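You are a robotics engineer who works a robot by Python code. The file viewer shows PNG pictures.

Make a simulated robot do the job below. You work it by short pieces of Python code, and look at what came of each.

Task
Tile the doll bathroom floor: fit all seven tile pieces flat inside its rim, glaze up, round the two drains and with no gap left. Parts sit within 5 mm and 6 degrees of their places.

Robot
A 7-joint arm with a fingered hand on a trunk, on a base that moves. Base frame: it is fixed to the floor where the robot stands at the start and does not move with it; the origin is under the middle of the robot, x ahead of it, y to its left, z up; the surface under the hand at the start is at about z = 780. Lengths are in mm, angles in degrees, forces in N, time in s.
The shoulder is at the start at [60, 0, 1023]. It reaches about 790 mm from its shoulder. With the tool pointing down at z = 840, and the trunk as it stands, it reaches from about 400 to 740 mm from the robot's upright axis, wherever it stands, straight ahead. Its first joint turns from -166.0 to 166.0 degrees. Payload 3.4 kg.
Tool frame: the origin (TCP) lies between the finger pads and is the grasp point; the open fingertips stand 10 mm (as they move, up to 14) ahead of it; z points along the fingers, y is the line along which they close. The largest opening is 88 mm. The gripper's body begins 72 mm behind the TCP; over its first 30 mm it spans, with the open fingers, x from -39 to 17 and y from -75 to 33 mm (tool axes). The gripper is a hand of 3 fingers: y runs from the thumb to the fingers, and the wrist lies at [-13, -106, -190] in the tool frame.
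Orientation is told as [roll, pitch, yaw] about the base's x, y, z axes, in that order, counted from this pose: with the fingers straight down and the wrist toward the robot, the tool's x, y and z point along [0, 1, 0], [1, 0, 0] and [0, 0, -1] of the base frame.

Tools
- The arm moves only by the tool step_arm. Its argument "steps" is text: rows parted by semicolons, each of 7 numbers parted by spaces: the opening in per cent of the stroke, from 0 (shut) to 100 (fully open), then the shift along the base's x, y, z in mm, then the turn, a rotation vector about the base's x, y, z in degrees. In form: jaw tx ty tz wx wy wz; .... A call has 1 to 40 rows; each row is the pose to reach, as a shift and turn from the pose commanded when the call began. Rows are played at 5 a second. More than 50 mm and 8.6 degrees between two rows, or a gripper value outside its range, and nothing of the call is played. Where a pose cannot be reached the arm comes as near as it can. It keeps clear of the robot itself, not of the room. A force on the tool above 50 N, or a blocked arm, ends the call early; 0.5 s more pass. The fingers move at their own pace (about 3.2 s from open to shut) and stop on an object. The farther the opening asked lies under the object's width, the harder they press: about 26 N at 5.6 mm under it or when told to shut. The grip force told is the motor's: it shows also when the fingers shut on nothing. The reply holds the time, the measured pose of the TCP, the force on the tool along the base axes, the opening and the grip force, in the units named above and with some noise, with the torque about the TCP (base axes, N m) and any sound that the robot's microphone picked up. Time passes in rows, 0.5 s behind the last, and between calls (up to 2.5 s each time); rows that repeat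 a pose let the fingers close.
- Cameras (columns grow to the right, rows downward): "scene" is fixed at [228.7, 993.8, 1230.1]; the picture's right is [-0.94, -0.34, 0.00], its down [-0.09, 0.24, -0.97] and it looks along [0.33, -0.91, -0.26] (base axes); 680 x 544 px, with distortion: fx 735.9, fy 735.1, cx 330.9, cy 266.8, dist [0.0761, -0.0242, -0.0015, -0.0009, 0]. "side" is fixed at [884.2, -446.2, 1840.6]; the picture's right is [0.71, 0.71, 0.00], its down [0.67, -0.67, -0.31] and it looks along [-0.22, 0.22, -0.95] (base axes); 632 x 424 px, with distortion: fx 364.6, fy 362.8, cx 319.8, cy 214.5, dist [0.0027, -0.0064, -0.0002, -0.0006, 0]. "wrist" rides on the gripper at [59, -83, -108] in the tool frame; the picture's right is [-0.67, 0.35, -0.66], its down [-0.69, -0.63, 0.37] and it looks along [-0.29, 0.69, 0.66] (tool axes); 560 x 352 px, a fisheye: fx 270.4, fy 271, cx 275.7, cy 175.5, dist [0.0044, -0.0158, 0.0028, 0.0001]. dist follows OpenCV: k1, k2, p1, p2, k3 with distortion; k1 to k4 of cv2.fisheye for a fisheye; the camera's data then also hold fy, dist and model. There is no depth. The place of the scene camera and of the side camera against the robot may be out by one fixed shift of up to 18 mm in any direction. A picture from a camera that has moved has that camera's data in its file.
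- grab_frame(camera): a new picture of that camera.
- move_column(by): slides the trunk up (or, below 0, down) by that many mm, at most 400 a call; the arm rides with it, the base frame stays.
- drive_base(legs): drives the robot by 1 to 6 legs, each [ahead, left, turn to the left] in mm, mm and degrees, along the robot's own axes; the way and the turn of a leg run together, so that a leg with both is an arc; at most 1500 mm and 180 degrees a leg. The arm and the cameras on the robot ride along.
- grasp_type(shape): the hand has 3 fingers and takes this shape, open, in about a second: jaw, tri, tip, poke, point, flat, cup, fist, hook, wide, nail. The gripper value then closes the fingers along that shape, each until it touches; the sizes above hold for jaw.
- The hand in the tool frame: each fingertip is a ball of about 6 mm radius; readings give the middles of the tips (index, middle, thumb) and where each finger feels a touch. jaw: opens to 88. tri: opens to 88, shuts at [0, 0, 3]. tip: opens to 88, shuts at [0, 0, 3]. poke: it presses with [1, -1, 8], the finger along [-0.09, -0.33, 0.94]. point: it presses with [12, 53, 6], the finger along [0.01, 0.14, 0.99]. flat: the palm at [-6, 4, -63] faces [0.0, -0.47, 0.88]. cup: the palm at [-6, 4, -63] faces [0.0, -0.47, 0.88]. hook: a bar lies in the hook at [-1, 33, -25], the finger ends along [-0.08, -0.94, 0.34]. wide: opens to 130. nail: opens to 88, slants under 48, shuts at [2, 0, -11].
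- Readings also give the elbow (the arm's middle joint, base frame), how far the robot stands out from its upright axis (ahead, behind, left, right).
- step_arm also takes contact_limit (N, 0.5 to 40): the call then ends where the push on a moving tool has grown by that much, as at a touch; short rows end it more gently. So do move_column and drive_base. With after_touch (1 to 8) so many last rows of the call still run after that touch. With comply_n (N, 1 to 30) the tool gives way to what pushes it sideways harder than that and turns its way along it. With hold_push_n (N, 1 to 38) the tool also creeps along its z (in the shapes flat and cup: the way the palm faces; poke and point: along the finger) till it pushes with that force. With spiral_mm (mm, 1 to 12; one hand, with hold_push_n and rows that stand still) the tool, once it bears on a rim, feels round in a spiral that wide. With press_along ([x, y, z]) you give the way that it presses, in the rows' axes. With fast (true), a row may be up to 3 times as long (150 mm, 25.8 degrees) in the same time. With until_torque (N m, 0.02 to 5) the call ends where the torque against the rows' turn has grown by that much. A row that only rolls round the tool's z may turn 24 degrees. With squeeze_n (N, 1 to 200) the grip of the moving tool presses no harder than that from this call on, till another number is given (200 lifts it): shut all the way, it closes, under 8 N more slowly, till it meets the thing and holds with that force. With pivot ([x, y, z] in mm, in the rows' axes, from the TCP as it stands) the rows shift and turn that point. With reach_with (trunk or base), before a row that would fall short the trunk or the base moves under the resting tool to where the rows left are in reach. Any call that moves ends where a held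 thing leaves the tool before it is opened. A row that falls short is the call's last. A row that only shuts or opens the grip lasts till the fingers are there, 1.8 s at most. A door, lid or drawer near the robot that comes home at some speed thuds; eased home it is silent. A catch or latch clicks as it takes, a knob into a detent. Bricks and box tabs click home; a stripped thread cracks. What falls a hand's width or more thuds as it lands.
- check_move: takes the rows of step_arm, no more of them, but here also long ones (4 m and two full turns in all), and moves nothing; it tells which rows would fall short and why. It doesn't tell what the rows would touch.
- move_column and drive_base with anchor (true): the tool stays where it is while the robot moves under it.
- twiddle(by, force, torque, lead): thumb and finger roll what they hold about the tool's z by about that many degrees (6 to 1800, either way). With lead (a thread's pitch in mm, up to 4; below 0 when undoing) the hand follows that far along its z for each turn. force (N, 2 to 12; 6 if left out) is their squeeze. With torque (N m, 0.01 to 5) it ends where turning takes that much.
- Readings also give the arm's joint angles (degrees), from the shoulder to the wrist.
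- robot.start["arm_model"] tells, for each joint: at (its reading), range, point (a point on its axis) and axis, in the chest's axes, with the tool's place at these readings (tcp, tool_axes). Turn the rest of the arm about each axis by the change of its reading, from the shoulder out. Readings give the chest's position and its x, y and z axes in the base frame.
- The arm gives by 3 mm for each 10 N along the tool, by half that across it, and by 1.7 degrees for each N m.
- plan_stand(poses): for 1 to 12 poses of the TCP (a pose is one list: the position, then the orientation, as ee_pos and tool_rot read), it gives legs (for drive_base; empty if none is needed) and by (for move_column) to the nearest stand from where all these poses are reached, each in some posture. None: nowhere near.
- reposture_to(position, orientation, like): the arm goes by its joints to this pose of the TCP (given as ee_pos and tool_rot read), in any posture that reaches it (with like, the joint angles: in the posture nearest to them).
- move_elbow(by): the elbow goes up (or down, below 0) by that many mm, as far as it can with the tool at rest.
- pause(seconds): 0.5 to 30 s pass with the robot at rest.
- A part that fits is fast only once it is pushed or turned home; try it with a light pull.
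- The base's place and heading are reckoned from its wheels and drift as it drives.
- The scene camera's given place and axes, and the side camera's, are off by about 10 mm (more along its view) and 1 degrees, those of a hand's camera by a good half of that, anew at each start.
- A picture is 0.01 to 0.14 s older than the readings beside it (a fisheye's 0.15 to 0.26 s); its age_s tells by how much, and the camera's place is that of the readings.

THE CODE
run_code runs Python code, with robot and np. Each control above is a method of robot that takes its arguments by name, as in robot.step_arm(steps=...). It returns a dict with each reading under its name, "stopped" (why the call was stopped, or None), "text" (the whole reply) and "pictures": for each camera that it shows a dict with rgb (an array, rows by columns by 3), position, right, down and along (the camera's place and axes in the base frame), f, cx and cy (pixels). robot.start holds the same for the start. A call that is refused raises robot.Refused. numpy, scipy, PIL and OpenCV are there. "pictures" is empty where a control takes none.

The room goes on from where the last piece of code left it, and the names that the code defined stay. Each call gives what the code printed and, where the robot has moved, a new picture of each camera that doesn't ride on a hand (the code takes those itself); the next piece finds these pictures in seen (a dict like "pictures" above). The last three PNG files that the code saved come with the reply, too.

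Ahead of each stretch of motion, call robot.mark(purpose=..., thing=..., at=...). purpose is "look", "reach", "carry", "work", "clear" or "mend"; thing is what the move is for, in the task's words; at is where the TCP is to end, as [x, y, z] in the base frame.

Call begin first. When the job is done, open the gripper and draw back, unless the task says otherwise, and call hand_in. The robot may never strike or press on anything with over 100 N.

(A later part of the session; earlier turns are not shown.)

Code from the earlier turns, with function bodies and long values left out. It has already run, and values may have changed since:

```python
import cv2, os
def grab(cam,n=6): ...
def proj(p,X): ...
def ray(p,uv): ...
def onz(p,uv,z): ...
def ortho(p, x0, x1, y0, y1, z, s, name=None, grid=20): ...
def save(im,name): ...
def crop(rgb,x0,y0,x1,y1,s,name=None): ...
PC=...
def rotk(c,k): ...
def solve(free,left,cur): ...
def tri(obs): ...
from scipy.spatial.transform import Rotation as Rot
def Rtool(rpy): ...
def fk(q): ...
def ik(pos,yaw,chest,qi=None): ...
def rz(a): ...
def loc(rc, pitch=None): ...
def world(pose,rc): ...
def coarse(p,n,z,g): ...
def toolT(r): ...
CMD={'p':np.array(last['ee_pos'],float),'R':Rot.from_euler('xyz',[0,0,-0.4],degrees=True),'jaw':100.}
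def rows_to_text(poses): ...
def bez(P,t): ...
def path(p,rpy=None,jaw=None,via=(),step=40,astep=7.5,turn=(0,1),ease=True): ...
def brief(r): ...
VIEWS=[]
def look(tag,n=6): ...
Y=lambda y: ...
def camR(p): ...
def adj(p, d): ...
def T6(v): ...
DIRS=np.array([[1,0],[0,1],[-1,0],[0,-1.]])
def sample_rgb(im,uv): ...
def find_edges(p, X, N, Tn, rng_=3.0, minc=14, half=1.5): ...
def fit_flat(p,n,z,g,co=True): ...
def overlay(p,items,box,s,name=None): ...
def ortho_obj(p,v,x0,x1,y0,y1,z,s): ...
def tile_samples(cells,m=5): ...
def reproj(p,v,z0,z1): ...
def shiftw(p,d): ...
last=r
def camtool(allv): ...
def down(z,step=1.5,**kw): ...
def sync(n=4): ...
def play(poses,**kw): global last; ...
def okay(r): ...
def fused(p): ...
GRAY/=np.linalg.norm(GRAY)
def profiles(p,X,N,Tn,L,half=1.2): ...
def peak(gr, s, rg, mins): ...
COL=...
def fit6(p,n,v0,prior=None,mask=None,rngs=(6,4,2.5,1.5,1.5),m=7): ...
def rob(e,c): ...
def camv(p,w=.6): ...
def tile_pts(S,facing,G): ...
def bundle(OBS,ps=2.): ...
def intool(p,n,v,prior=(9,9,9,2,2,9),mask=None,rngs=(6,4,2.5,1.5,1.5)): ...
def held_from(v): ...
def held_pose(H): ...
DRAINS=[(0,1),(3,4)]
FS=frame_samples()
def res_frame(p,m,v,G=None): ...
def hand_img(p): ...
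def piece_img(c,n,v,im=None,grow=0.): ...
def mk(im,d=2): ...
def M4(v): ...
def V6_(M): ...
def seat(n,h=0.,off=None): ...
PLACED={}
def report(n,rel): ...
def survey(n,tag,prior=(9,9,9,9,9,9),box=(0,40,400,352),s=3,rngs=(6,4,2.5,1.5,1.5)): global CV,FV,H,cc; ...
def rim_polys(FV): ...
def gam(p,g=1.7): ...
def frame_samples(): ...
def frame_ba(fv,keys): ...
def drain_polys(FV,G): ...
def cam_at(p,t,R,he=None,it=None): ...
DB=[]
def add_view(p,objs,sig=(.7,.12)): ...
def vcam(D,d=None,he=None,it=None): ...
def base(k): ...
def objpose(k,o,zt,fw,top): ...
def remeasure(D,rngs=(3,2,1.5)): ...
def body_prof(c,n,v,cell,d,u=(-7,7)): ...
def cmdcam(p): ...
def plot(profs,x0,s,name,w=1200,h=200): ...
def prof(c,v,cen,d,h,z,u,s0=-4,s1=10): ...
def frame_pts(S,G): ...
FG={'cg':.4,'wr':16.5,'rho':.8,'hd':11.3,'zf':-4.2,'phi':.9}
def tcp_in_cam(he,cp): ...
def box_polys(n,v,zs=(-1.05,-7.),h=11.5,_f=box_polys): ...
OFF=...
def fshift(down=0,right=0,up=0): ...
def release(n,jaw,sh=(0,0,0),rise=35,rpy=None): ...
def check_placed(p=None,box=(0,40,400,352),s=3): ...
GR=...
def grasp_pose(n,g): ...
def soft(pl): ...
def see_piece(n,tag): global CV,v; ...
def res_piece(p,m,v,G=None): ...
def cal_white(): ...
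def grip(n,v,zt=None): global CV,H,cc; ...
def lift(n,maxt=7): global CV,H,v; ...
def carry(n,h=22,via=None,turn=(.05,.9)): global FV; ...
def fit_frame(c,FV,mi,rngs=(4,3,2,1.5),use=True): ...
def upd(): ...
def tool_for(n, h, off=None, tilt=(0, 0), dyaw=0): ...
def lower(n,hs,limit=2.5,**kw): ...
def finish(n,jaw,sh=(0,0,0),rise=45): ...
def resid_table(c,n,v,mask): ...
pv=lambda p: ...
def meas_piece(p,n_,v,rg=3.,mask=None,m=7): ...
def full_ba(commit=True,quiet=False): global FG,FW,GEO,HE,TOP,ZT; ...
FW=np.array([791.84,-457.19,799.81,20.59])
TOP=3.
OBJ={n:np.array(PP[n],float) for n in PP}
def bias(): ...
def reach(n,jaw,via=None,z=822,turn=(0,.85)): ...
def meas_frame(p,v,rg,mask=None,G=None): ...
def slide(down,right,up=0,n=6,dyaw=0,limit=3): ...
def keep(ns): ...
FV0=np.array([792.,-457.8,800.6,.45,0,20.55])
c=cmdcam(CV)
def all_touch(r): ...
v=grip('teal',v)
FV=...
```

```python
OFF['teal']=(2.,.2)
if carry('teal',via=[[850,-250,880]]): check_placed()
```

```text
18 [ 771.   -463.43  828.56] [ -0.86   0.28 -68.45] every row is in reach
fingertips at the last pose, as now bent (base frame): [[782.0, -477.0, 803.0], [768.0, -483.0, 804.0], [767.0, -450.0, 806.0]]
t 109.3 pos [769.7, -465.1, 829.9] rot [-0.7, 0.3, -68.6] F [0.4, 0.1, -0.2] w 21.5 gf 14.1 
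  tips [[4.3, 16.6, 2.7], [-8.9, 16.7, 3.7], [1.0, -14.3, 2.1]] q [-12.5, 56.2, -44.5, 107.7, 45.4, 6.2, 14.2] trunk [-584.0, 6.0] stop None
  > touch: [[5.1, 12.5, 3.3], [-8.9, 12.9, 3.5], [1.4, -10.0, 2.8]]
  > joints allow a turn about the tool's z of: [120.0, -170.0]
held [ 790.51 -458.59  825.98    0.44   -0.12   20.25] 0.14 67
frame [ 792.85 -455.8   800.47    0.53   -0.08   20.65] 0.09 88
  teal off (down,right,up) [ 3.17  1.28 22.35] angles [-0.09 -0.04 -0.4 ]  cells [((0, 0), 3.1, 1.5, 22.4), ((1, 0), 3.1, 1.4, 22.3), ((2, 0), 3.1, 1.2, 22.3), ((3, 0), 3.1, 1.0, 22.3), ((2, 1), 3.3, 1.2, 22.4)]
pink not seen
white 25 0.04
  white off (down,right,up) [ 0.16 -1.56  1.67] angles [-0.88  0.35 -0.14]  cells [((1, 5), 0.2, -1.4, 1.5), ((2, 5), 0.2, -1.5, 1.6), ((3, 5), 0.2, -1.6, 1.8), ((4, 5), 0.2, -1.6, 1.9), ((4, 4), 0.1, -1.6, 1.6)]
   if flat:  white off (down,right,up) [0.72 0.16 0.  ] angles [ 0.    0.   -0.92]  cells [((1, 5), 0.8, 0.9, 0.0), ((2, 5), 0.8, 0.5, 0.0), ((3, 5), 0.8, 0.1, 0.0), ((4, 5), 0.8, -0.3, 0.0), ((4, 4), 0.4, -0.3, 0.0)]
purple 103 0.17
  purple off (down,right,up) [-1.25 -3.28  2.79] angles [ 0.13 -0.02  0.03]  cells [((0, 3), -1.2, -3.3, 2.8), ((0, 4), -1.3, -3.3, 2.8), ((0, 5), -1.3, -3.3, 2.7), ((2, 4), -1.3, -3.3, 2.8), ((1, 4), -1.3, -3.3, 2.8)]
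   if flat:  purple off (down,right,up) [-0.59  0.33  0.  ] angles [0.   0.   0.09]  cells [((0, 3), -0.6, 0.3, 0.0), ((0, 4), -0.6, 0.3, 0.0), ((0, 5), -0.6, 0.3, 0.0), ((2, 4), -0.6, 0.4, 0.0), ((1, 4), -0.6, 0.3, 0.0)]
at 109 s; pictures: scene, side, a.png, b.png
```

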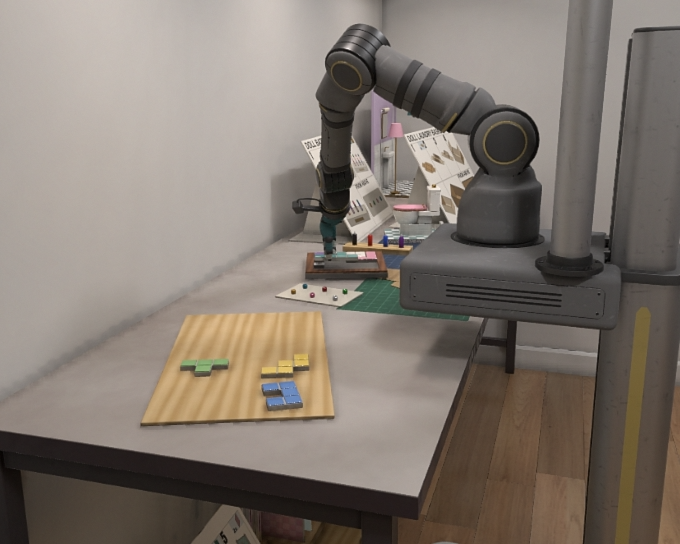

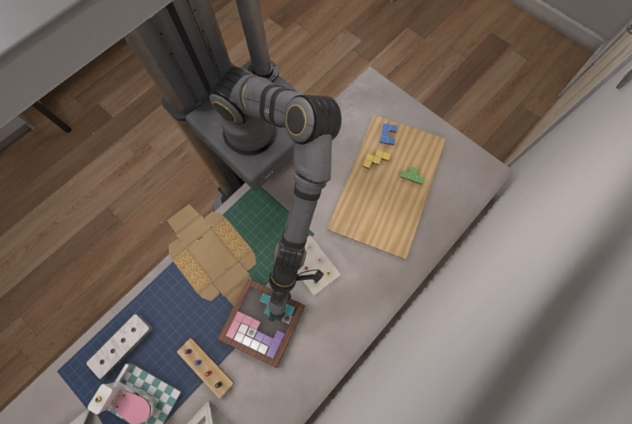

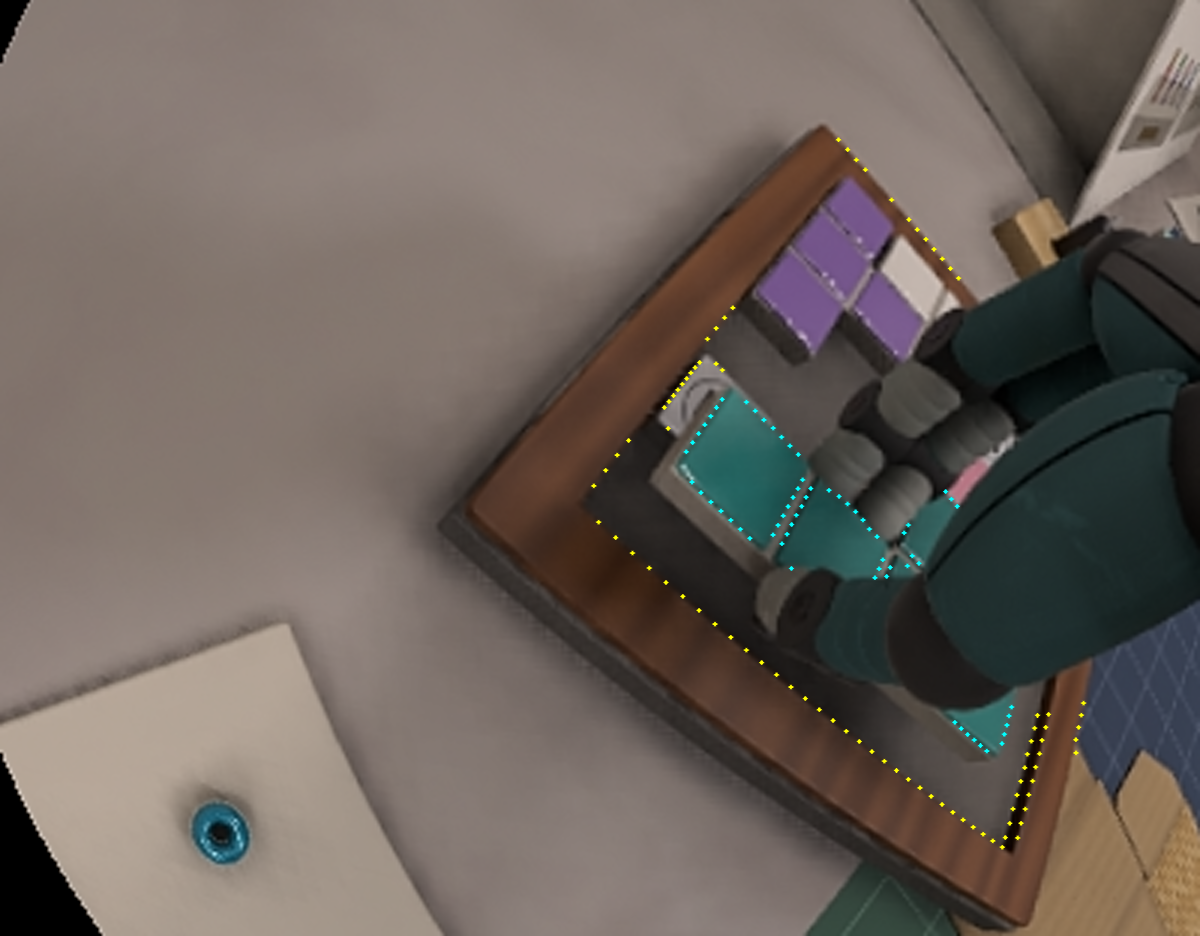

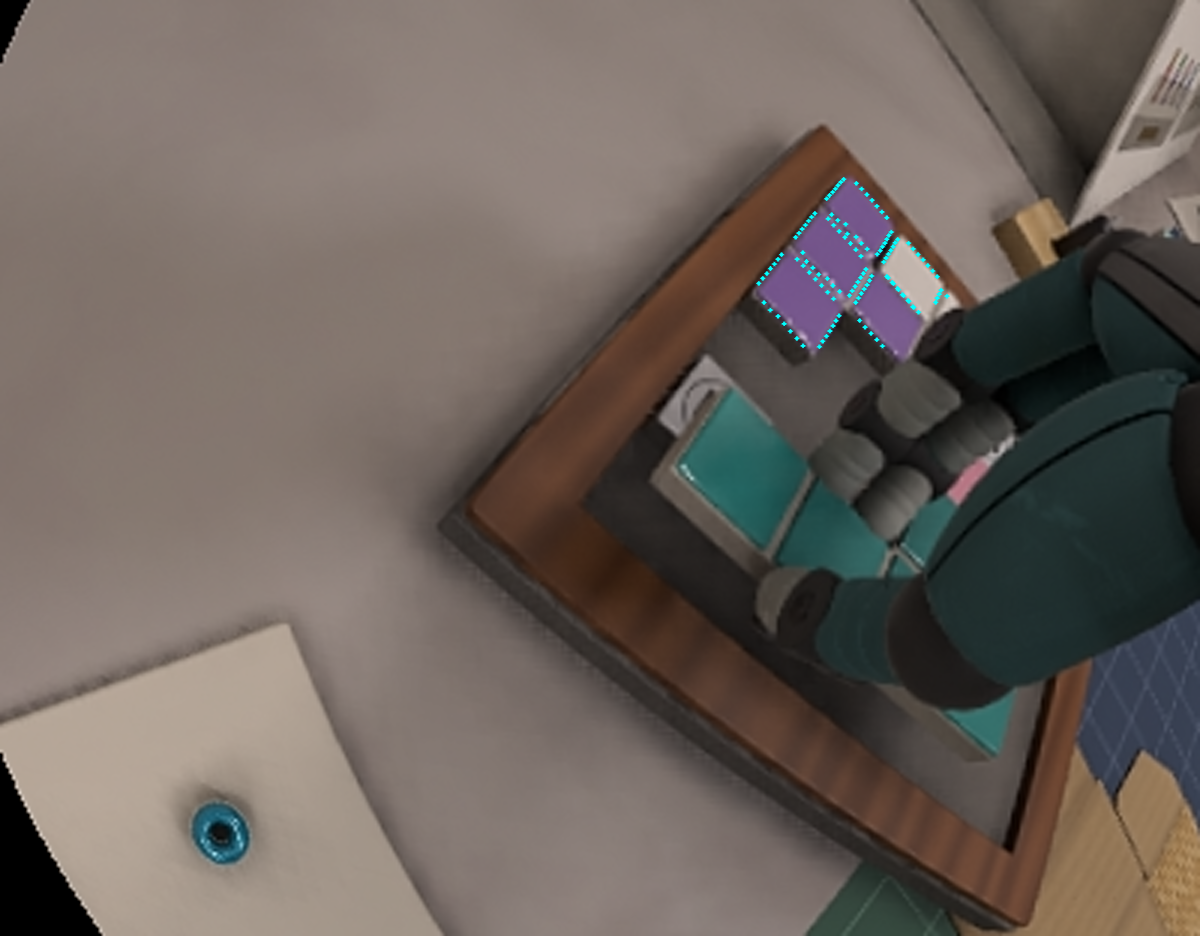

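```python
def meas_frame(p,v,rg,mask=None,G=None):
    G=G or FG;R,t=T6(v);S=FS;k=S[:,0].astype(int)
    X=frame_pts(S,G)@R.T+t;d=(X-p['position'])@R
    sl=(d[:,:2]*S[:,3:5]).sum(1)/-d[:,2]*np.where((k==0)|(k==3),-1,1)   # >0: face turned away
    S=np.c_[S,np.where(sl>0,np.arctan2(1,sl),-1)];X=frame_pts(S,G)@R.T+t
    N=np.c_[S[:,3:5],np.zeros(len(S))]*np.array([-1,1,1,-1])[k][:,None]@R.T;Tn=np.cross(R[:,2],N)
    uv,n,s,pr,ok=profiles(p,X,N,Tn,rg+3,1.8)
    wpx=((proj(p,X+R[:,2]*G['zf'])-uv)*n).sum(1)
    ch=pr[...,0]-1.15*pr[...,2];lum=pr@GRAY
    if rg<=2:
        w=pr[:,np.argmin(abs(s+2.5))]-pr[:,np.argmin(abs(s-1.5))];ch=(pr*(w/np.linalg.norm(w,axis=1).clip(1e-6)[:,None])[:,None]).sum(2)
    g=np.where((k<2)[:,None],ch,np.where((k==2)[:,None],lum,-pr[...,2]))
    g=np.where(((k<2)&(sl<0))[:,None],pr[...,0],g)
    ins=pr[:,:4].mean(1);out=pr[:,-4:].mean(1)
    brown=(ins[:,0]>1.25*ins[:,1])&(ins[:,1]>1.08*ins[:,2])&(ins[:,0]>45)
    ok&=np.where(k<2,brown,True)
    ok&=np.where((k==1)&(sl>0),out[:,0]-1.15*out[:,2]<15,True)
    ok&=np.where(k==2,(ins.min(1)>85)&(ins.max(1)<1.25*ins.min(1))|(rg>2.6),True)
    ok&=np.where(k==3,wpx>2.5,True)
    ok&=~((k<2)&(sl>-0.2)&(sl<0.1))
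    if mask is not None: ok&=~mask(uv)
    im=np.zeros((352,560),np.uint8)
    for r_,c_ in DRAINS:
        Xd=np.array([[-24*r_+a*11.5,-24*c_+b*11.5,z] for a,b in((1,1),(1,-1),(-1,-1),(-1,1)) for z in(2.5,-4.5)])@R.T+t
        cv2.fillConvexPoly(im,cv2.convexHull(proj(p,Xd).round().astype(np.int32)),1)
    ok&=(k==2)|~mk(im,2)(uv)
    off=peak(-np.gradient(g,.25,axis=1),s,rg,np.full(len(S),4.));ok&=np.isfinite(off)
    return {'S':S[ok],'uv':(uv+n*off[:,None])[ok],'n':n[ok]}
tg=lambda t:[q for q in VIEWS if q['tag']==t][-1]
OBJ['F_purple']=PLACED['purple'][[0,1,5]];OBJ['F_white2']=PLACED['white'][[0,1,5]]
add_view(tg('purple_done'),['frame','F_pink','F_purple','F_white2']);add_view(CV,['frame','F_purple']);DB[-1]['occ']=['F_pink','F_white2']
CUR={'pink':'F_pink','white':'F_white2','purple':'F_purple'}
def upd():
    full_ba(quiet=True)
    for n,k in CUR.items():
        o=OBJ[k];PLACED[n]=np.array([o[0],o[1],TOP,0,0,o[2]]);report(n,PLACED[n])
for D in DB[6:]: remeasure(D)
upd()
for D in DB[6:]:
    m=D['m']['frame'];e=res_frame(vcam(D),m,np.r_[FW[:3],0,0,FW[3]]);o=[]
    for k in range(4):
        for d,nm in zip(DIRS,'TLBR'):
            s=(m['S'][:,0]==k)&(m['S'][:,3]==d[0])&(m['S'][:,4]==d[1])
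            if s.sum()>2: o.append('%d%s %.2f'%(k,nm,np.median(e[s])))
    print(D['p']['tag'],', '.join(o))
survey('teal','teal_above2')
def blend(w=.5):
    global FV
    g=np.r_[CMD['p'][:2],800,1];l=np.linalg.inv(M4(FV))@g;d=(M4(FV0)@l-g)[:3];print('blend',d*w);FV=FV.copy();FV[:3]+=w*d
blend()
r=lower('teal',[18,14.5,12,10.8,10.2,10,10],off=(2.,.3),dyaw=.4,tilt=(0,1))
survey('teal','teal_h10',box=(130,70,400,352),s=4)
```

```text
cost 330.9637194722799 3671
HE [ 0.37  0.24  1.82 -0.2   0.05  0.7 ] [0.54 0.41 0.5  0.11 0.07 0.1 ] [-0.26  0.12 -0.18] 
 ['hf', 'gf', 'ha', 'df', 'di'] [11.17  0.51 10.93 -0.1  -0.23] 
 ['cg', 'wr', 'rho', 'hd', 'zf', 'phi'] [ 0.11 17.1   2.31 11.3  -4.28  0.88] [0.05 0.08 0.29 0.01 0.15 0.04] 
ZT,FW,TOP [ 794.42  792.3  -457.57  800.09   20.55    3.15] [0.76 0.36 0.34 0.74 0.16 0.17]
  pink off (down,right,up) [0.87 0.74 0.  ] angles [ 0.    0.   -0.04]  cells [((5, 5), 0.9, 0.7, 0.0), ((5, 4), 0.9, 0.7, 0.0), ((5, 3), 0.9, 0.7, 0.0), ((4, 3), 0.9, 0.7, 0.0), ((3, 3), 0.9, 0.8, 0.0)]
  white off (down,right,up) [0.65 0.92 0.  ] angles [0.   0.   0.57]  cells [((1, 5), 0.6, 0.5, 0.0), ((2, 5), 0.6, 0.7, 0.0), ((3, 5), 0.6, 1.0, 0.0), ((4, 5), 0.6, 1.2, 0.0), ((4, 4), 0.8, 1.2, 0.0)]
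  purple off (down,right,up) [-0.42  0.62  0.  ] angles [ 0.    0.   -0.01]  cells [((0, 3), -0.4, 0.6, 0.0), ((0, 4), -0.4, 0.6, 0.0), ((0, 5), -0.4, 0.6, 0.0), ((2, 4), -0.4, 0.6, 0.0), ((1, 4), -0.4, 0.6, 0.0)]
frame1b 0T 0.03, 0B 0.04, 0R -0.22, 1T 0.07, 1L -0.18, 1B 0.19, 1R -0.08, 2T 0.01, 2L 0.09, 2B 0.22, 2R -0.09, 3B 0.02, 3R 0.04
pink_h14 0T 0.09, 0B 0.10, 0R -0.01, 1T 0.03, 1L -0.21, 1B -0.06, 1R -0.08, 2T 0.08, 2L 0.11, 2B 0.08, 2R -0.10, 3B -0.31, 3R -0.27
pink_in2 0T 0.06, 0B 0.15, 0R 0.00, 1T -0.01, 1B -0.09, 1R -0.08, 2T 0.05, 2L 0.00, 2B -0.03, 2R -0.06, 3T 0.39, 3B -0.45, 3R -0.39
pink_done 0T 0.05, 0B 0.14, 0R -0.22, 1T -0.02, 1B 0.11, 1R -0.13, 2T 0.07, 2L 0.01, 2B 0.01, 2R -0.08, 3B 0.13, 3R -0.01
white_above 0R -0.08, 1T 0.05, 1B -0.07, 1R 0.03, 2T 0.04, 2L 0.09, 2B 0.02, 2R 0.01, 3R -0.05
white_h10 0R -0.09, 1T 0.03, 1B 0.12, 1R 0.04, 2T -0.12, 2L -0.05, 2B -0.02, 2R 0.00, 3R -0.12
white_done 0R -0.15, 1T -0.04, 1B -0.02, 1R -0.01, 2T -0.04, 2L 0.13, 2B -0.09, 2R -0.17, 3R 0.24
purple_above 0T -0.10, 1T -0.10, 1L -0.01, 1R 0.28, 2T -0.02, 2L -0.12, 2B -0.05, 2R -0.23, 3T 0.02
purple_done 0T -0.19, 1T -0.02, 1L 0.01, 1R 0.20, 2T -0.09, 2L -0.13, 2B 0.04, 2R -0.11, 3T 0.23
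teal_above 0T 0.65, 0L -0.02, 0B 0.13, 1L -0.00, 1B -0.18, 1R 0.33, 2T 0.16, 3B -0.07
held [ 790.7  -458.82  826.02    0.52   -0.1    20.23] 0.14 66
frame [ 793.04 -455.75  800.41    0.49   -0.     20.6 ] 0.14 127
  teal off (down,right,up) [ 3.29  1.58 22.41] angles [ 0.03 -0.1  -0.37]  cells [((0, 0), 3.3, 1.8, 22.5), ((1, 0), 3.3, 1.7, 22.4), ((2, 0), 3.3, 1.5, 22.4), ((3, 0), 3.3, 1.4, 22.4), ((2, 1), 3.4, 1.5, 22.4)]
blend [-0.52 -1.01  0.1 ]
t 110.9 pos [770.9, -463.0, 814.7] rot [-2.2, 0.2, -68.0] F [0.3, 0.8, -0.7] w 21.5 gf 14.0 
  tips [[5.1, 15.7, 3.2], [-9.4, 16.1, 2.3], [1.4, -14.6, 1.3]] q [-13.2, 59.3, -44.5, 106.1, 45.6, 6.5, 15.2] trunk [-584.0, 6.0] stop None
  > touch: [[4.5, 11.9, 2.6], [-9.1, 12.1, 2.0], [0.6, -10.6, 1.4]]
  > joints allow a turn about the tool's z of: [110.0, -170.0]
held [ 790.72 -457.47  812.79   -0.35    2.07   21.16] 0.12 68
frame [ 792.03 -457.39  801.38    0.51   -0.36   20.84] 0.16 118
  teal off (down,right,up) [ 1.12 -0.29  9.96] angles [-0.86  2.43  0.3 ]  cells [((0, 0), 1.2, -0.5, 8.3), ((1, 0), 1.2, -0.4, 9.3), ((2, 0), 1.1, -0.2, 10.3), ((3, 0), 1.1, -0.1, 11.3), ((2, 1), 1.0, -0.2, 10.7)]
at 111 s; pictures: scene, side, a.png
```

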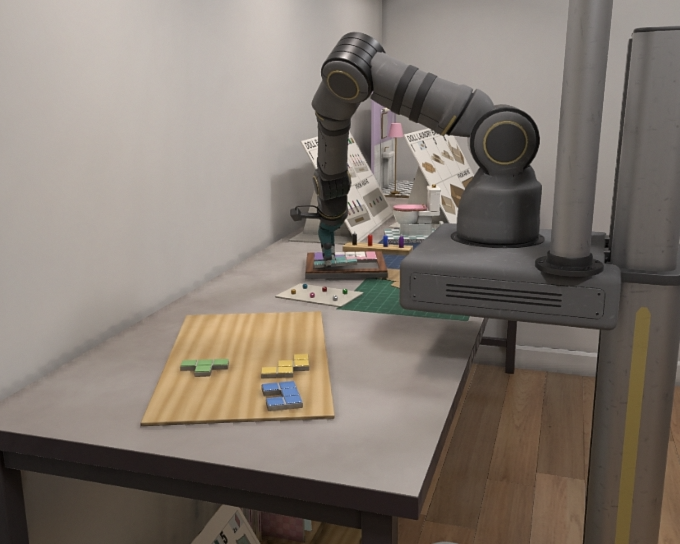

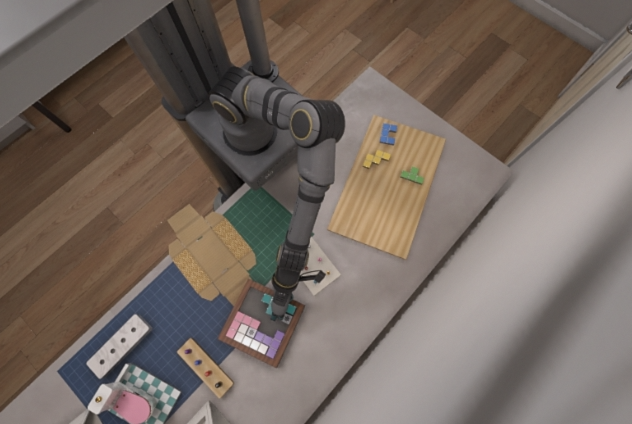

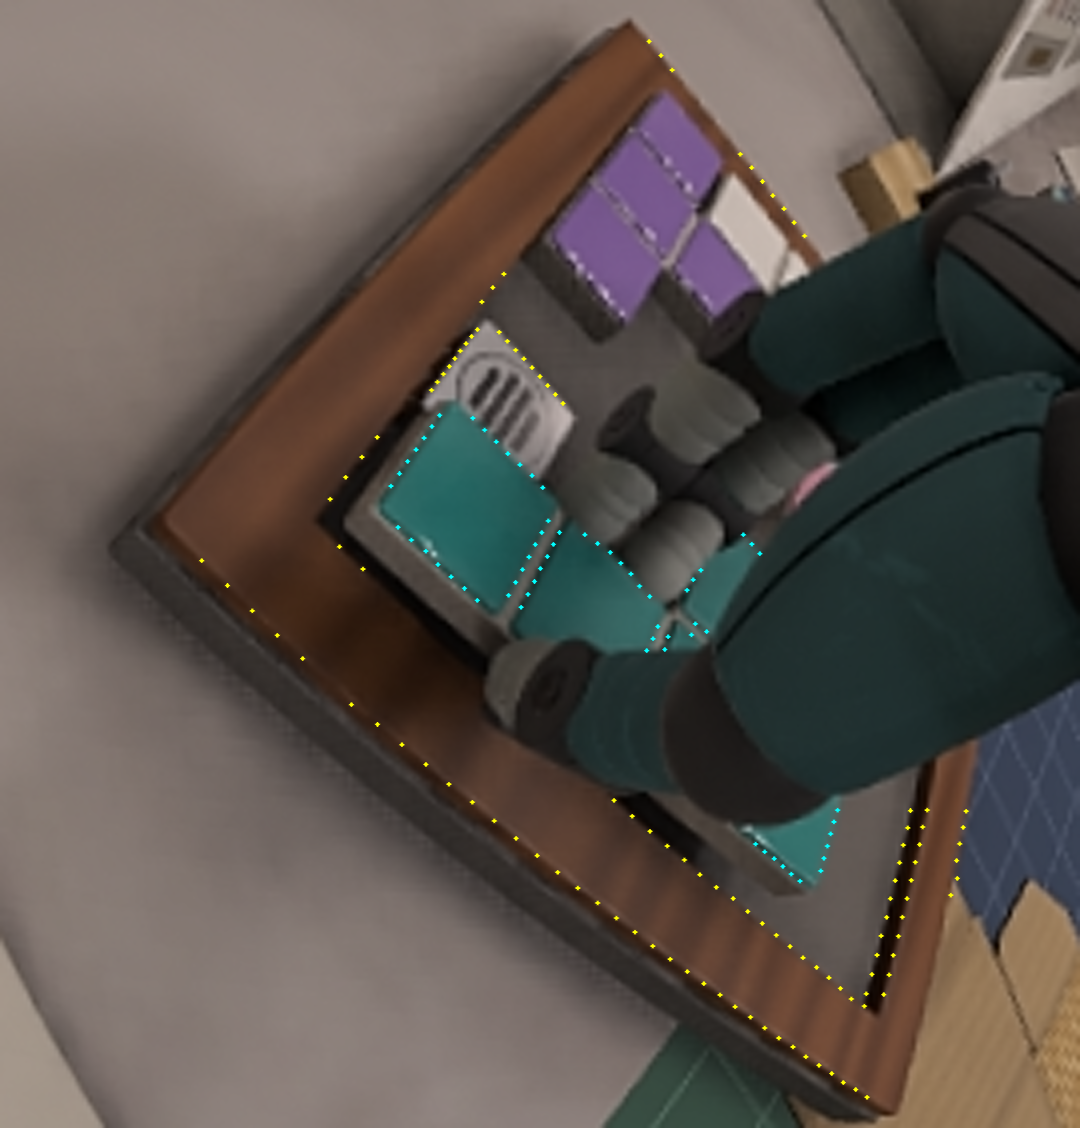

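```python
def lower2(n,rows,limit=2.5):
    pl=[]
    for h,off,tilt,dy in rows:
        p,e=tool_for(n,h,off,tilt,dy);pl.append((CMD['jaw'],p,Rot.from_euler('xyz',e,degrees=True)))
    return play(pl,contact_limit=limit)
rows=[(h,(1.2,o),(-.5,t),.5) for h,o,t in((8.7,-.1,2.4),(8,0,2.4),(7.3,.1,2.2),(6.7,.25,1.9),(6.1,.3,1.6),(5.6,.3,1.3),(5.1,.3,1),(4.7,.3,.8),(4.3,.3,.6),(4.,.3,.5),(4.,.3,.5))]
r=lower2('teal',rows)
survey('teal','teal_in',box=(130,70,400,352),s=4)
```

```text
t 113.3 pos [771.4, -463.3, 811.4] rot [-0.4, 0.5, -67.6] F [-0.5, 0.1, -0.6] w 22.2 gf 14.0 
  tips [[5.1, 15.7, 3.2], [-9.4, 16.1, 2.3], [1.0, -14.4, 1.4]] q [-8.6, 56.8, -39.6, 106.8, 45.1, 2.7, 12.8] trunk [-584.0, 6.0] stop None
  > touch: [[5.5, 13.0, 2.7], [-8.9, 13.1, 2.2], [0.7, -9.9, 0.5]]
  > joints allow a turn about the tool's z of: [110.0, -170.0]
held [ 791.38 -457.41  808.9    -0.01    0.71   21.24] 0.13 69
frame [ 791.97 -458.19  801.11    0.47   -0.28   20.46] 0.13 102
  teal off (down,right,up) [ 0.17 -0.48  5.35] angles [-0.48  1.    0.77]  cells [((0, 0), 0.2, -1.0, 4.6), ((1, 0), 0.2, -0.7, 5.1), ((2, 0), 0.2, -0.4, 5.5), ((3, 0), 0.2, -0.0, 5.9), ((2, 1), -0.1, -0.4, 5.7)]
at 113 s; pictures: scene, side, a.png
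```

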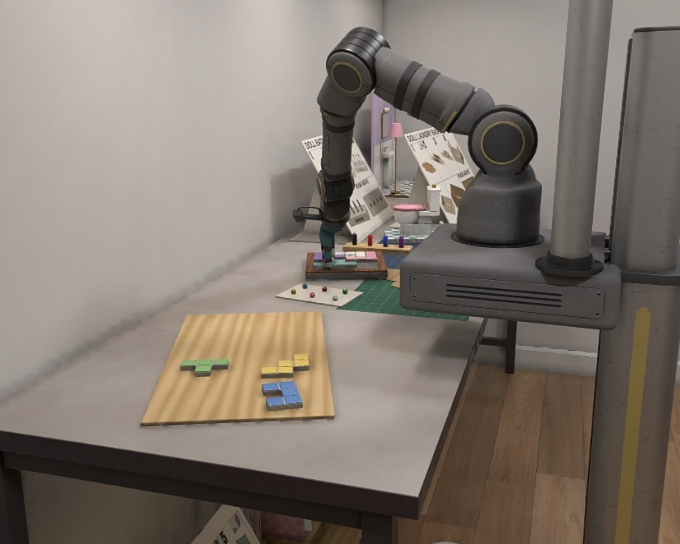

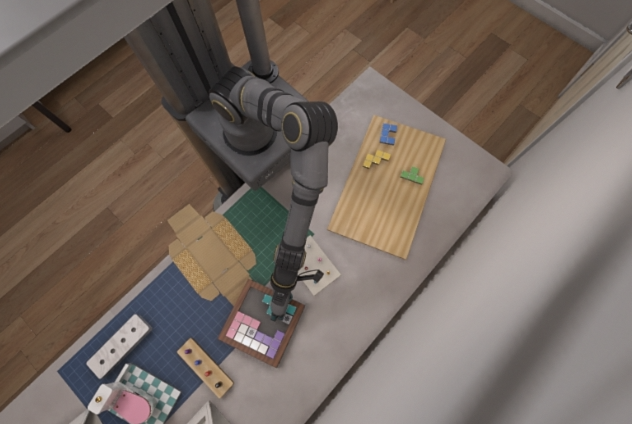

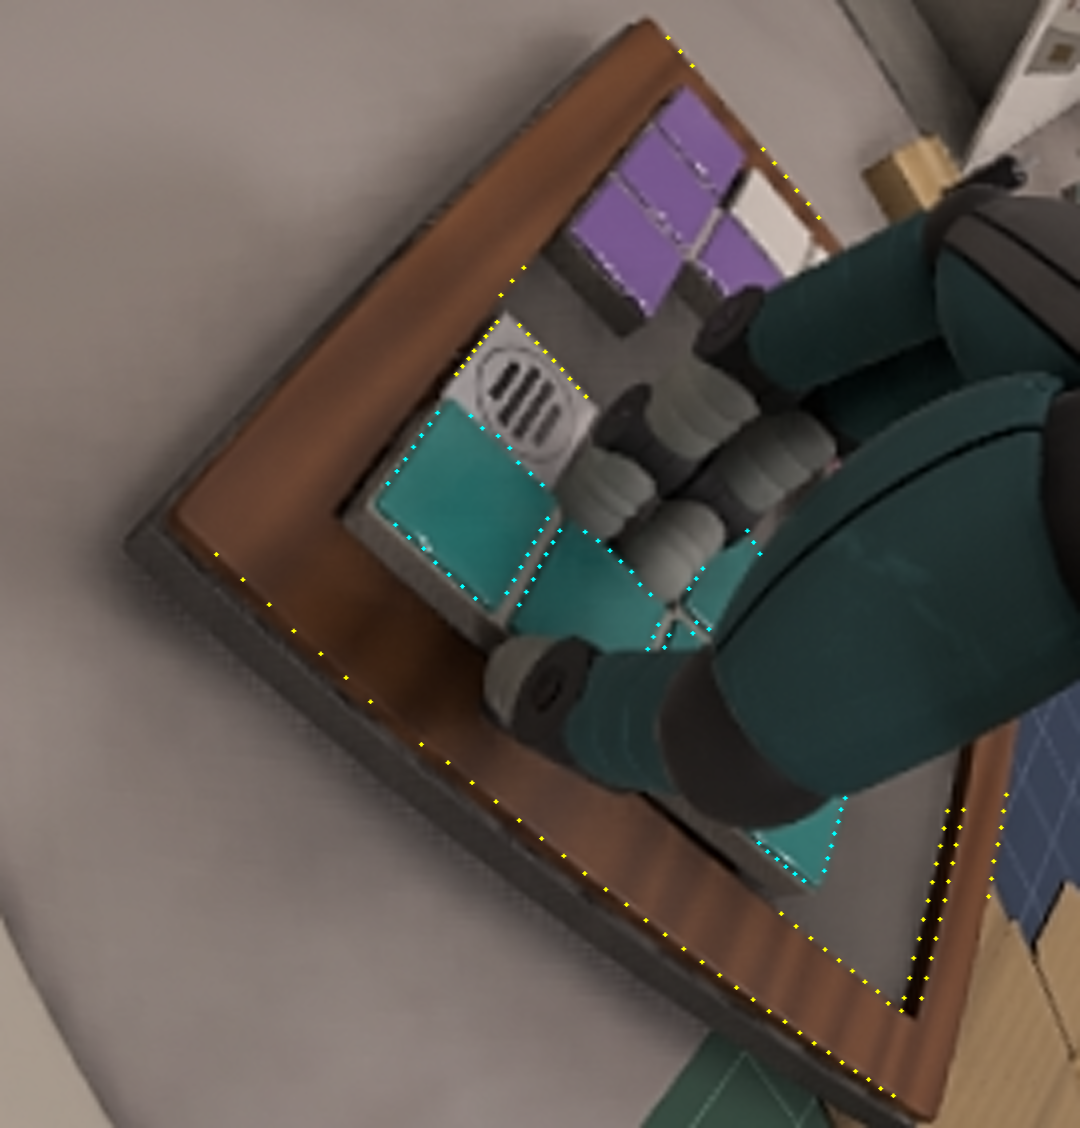

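```python
def steps(seq,limit=2.5):
    p=CMD['p'].copy();R_=CMD['R']
    return play([(CMD['jaw'],p+fshift(*s[:3]),Y(s[3] if len(s)>3 else 0)*R_) for s in seq],contact_limit=limit)
r=steps([(.1,.4,0,-.1),(.15,.8,0,-.25),(.15,.8,-.5,-.25),(.15,.8,-1,-.25),(.15,.8,-1.5,-.25),(.15,.8,-1.9,-.25),(.15,.8,-1.9,-.25)])
survey('teal','teal_in2',box=(130,70,400,352),s=4)
```

```text
t 114.9 pos [771.3, -463.6, 809.4] rot [-0.3, 0.4, -67.9] F [-0.3, 0.4, -0.2] w 22.4 gf 14.0 
  tips [[5.1, 15.7, 3.2], [-9.4, 16.1, 2.3], [1.3, -14.4, 1.8]] q [-8.6, 57.4, -39.8, 106.4, 45.4, 3.0, 13.2] trunk [-584.0, 6.0] stop None
  > touch: [[5.2, 13.1, 2.9], [-9.0, 11.1, 1.6], [1.0, -11.0, 2.0]]
  > joints allow a turn about the tool's z of: [110.0, -170.0]
held [ 791.4  -458.04  807.12    0.39    1.01   20.8 ] 0.16 68
frame [ 792.49 -457.73  800.85    0.43   -0.19   20.72] 0.12 105
  teal off (down,right,up) [ 1.09 -0.09  3.94] angles [-0.03  1.2   0.07]  cells [((0, 0), 1.1, -0.1, 3.1), ((1, 0), 1.1, -0.1, 3.6), ((2, 0), 1.1, -0.1, 4.1), ((3, 0), 1.1, -0.0, 4.6), ((2, 1), 1.1, -0.1, 4.1)]
at 115 s; pictures: scene, side, a.png
```

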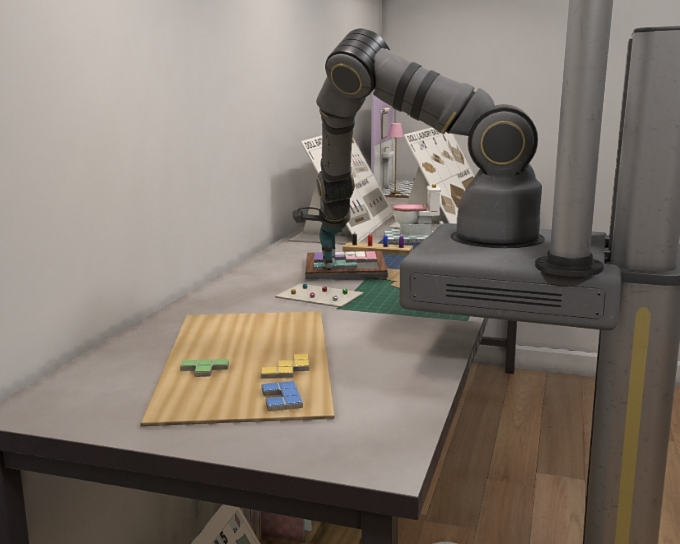

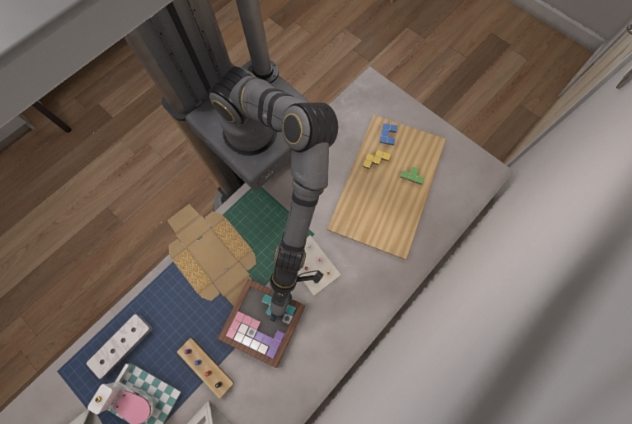

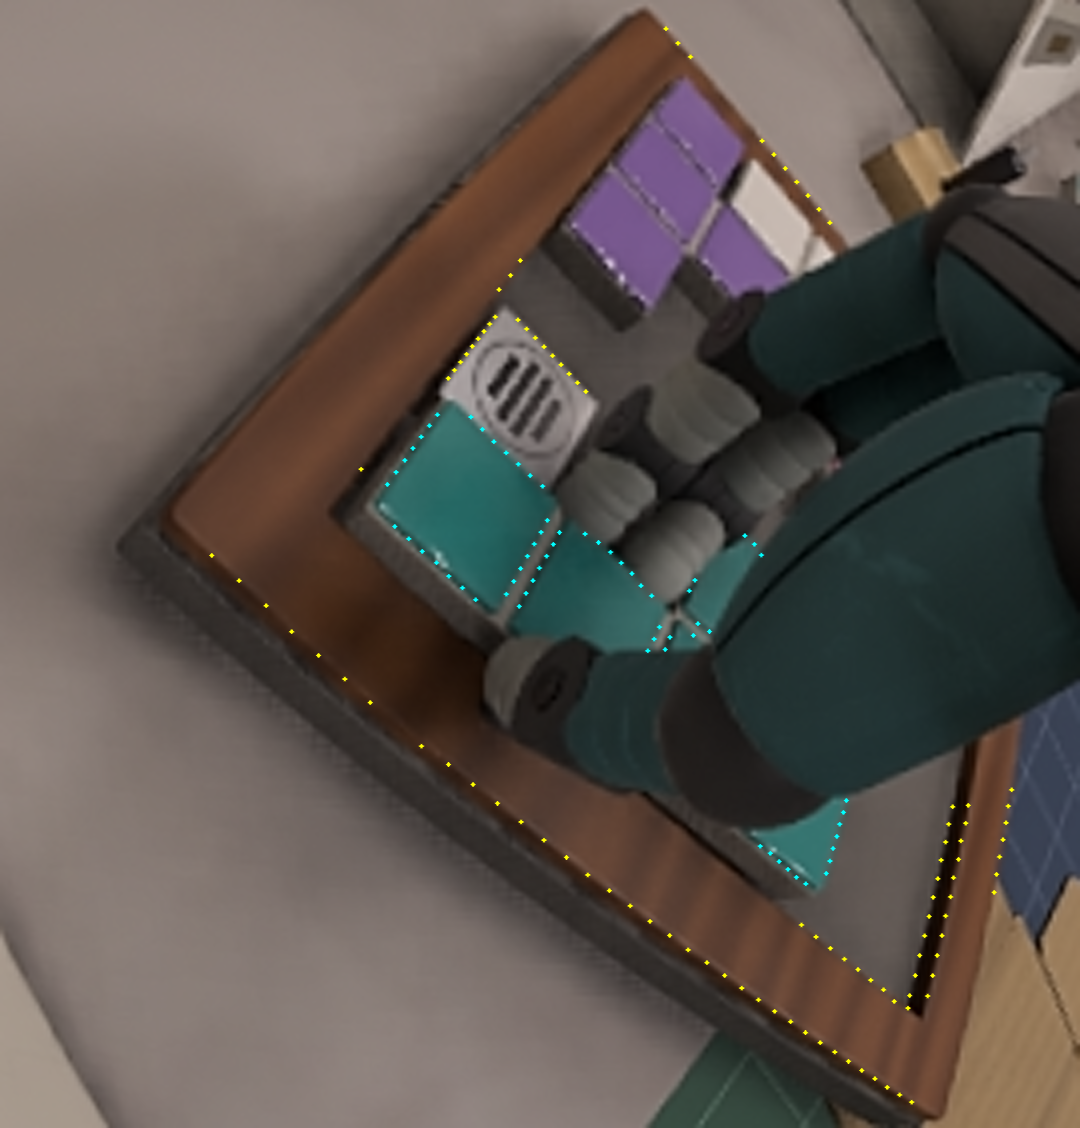

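```python
r=steps([(-.3,0,-.3),(-.7,0,-.6),(-1.1,0,-.7),(-1.1,0,-.7)])
survey('teal','teal_in3',box=(130,70,400,352),s=4)
OFF['teal']=(-.3,-.2)
r=finish('teal',38)
save(ortho_obj(gam(cc,1.2),FV,-155,35,-155,35,TOP,5.5),'c.png')
```

```text
t 115.9 pos [772.2, -463.9, 809.3] rot [-0.3, 0.4, -67.9] F [-1.3, -0.3, 2.0] w 22.4 gf 14.3 
  tips [[5.1, 15.7, 3.2], [-9.4, 16.1, 2.3], [1.5, -14.6, 1.1]] q [-8.8, 57.7, -39.9, 106.2, 45.5, 3.1, 13.4] trunk [-584.0, 6.0] stop None
  > touch: [[4.9, 12.7, 2.5], [-9.0, 13.0, 2.4], [0.3, -11.3, 2.7]]
  > joints allow a turn about the tool's z of: [110.0, -170.0]
held [ 792.25 -458.    805.89    0.31    1.35   21.01] 0.16 68
frame [ 792.99 -457.05  800.22    0.02    0.2    20.71] 0.11 107
  teal off (down,right,up) [1.02 0.83 3.26] angles [0.28 1.15 0.3 ]  cells [((0, 0), 1.0, 0.6, 2.5), ((1, 0), 1.0, 0.8, 3.0), ((2, 0), 1.0, 0.9, 3.5), ((3, 0), 1.0, 1.0, 4.0), ((2, 1), 0.9, 0.9, 3.4)]
t 118.5 pos [772.6, -462.9, 853.4] rot [-0.3, -0.1, -67.9] F [0.1, 0.0, -0.4] w 34.1 gf 0.0 
  tips [[4.5, 21.8, 3.4], [-8.9, 21.7, 4.1], [-0.2, -23.1, 2.7]] q [-14.9, 52.8, -47.5, 109.2, 43.7, 8.2, 14.2] trunk [-584.0, 6.0] stop None
  > joints allow a turn about the tool's z of: [120.0, -180.0]
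frame [ 791.83 -458.2   802.28    0.29   -0.28   20.63] 0.08 118
pink not seen
white not seen
purple 87 0.14
  purple off (down,right,up) [-0.9  -1.02  1.38] angles [-0.48  0.73  0.06]  cells [((0, 3), -0.9, -1.0, 1.0), ((0, 4), -0.9, -1.0, 1.2), ((0, 5), -0.9, -1.0, 1.4), ((2, 4), -0.9, -1.0, 1.8), ((1, 4), -0.9, -1.0, 1.5)]
   if flat:  purple off (down,right,up) [-0.65  0.22  0.  ] angles [0.   0.   0.08]  cells [((0, 3), -0.6, 0.2, 0.0), ((0, 4), -0.7, 0.2, 0.0), ((0, 5), -0.7, 0.2, 0.0), ((2, 4), -0.7, 0.3, 0.0), ((1, 4), -0.7, 0.2, 0.0)]
teal 84 0.1
  teal off (down,right,up) [-0.69 -0.5   0.94] angles [ 0.41 -0.51  0.64]  cells [((0, 0), -0.6, -0.9, 1.3), ((1, 0), -0.6, -0.7, 1.1), ((2, 0), -0.6, -0.4, 0.9), ((3, 0), -0.6, -0.1, 0.7), ((2, 1), -0.9, -0.4, 0.7)]
   if flat:  teal off (down,right,up) [-0.3   0.09  0.  ] angles [0.   0.   0.42]  cells [((0, 0), -0.3, -0.2, 0.0), ((1, 0), -0.3, -0.0, 0.0), ((2, 0), -0.3, 0.2, 0.0), ((3, 0), -0.3, 0.3, 0.0), ((2, 1), -0.4, 0.2, 0.0)]
at 119 s; pictures: scene, side, a.png, b.png, c.png
```

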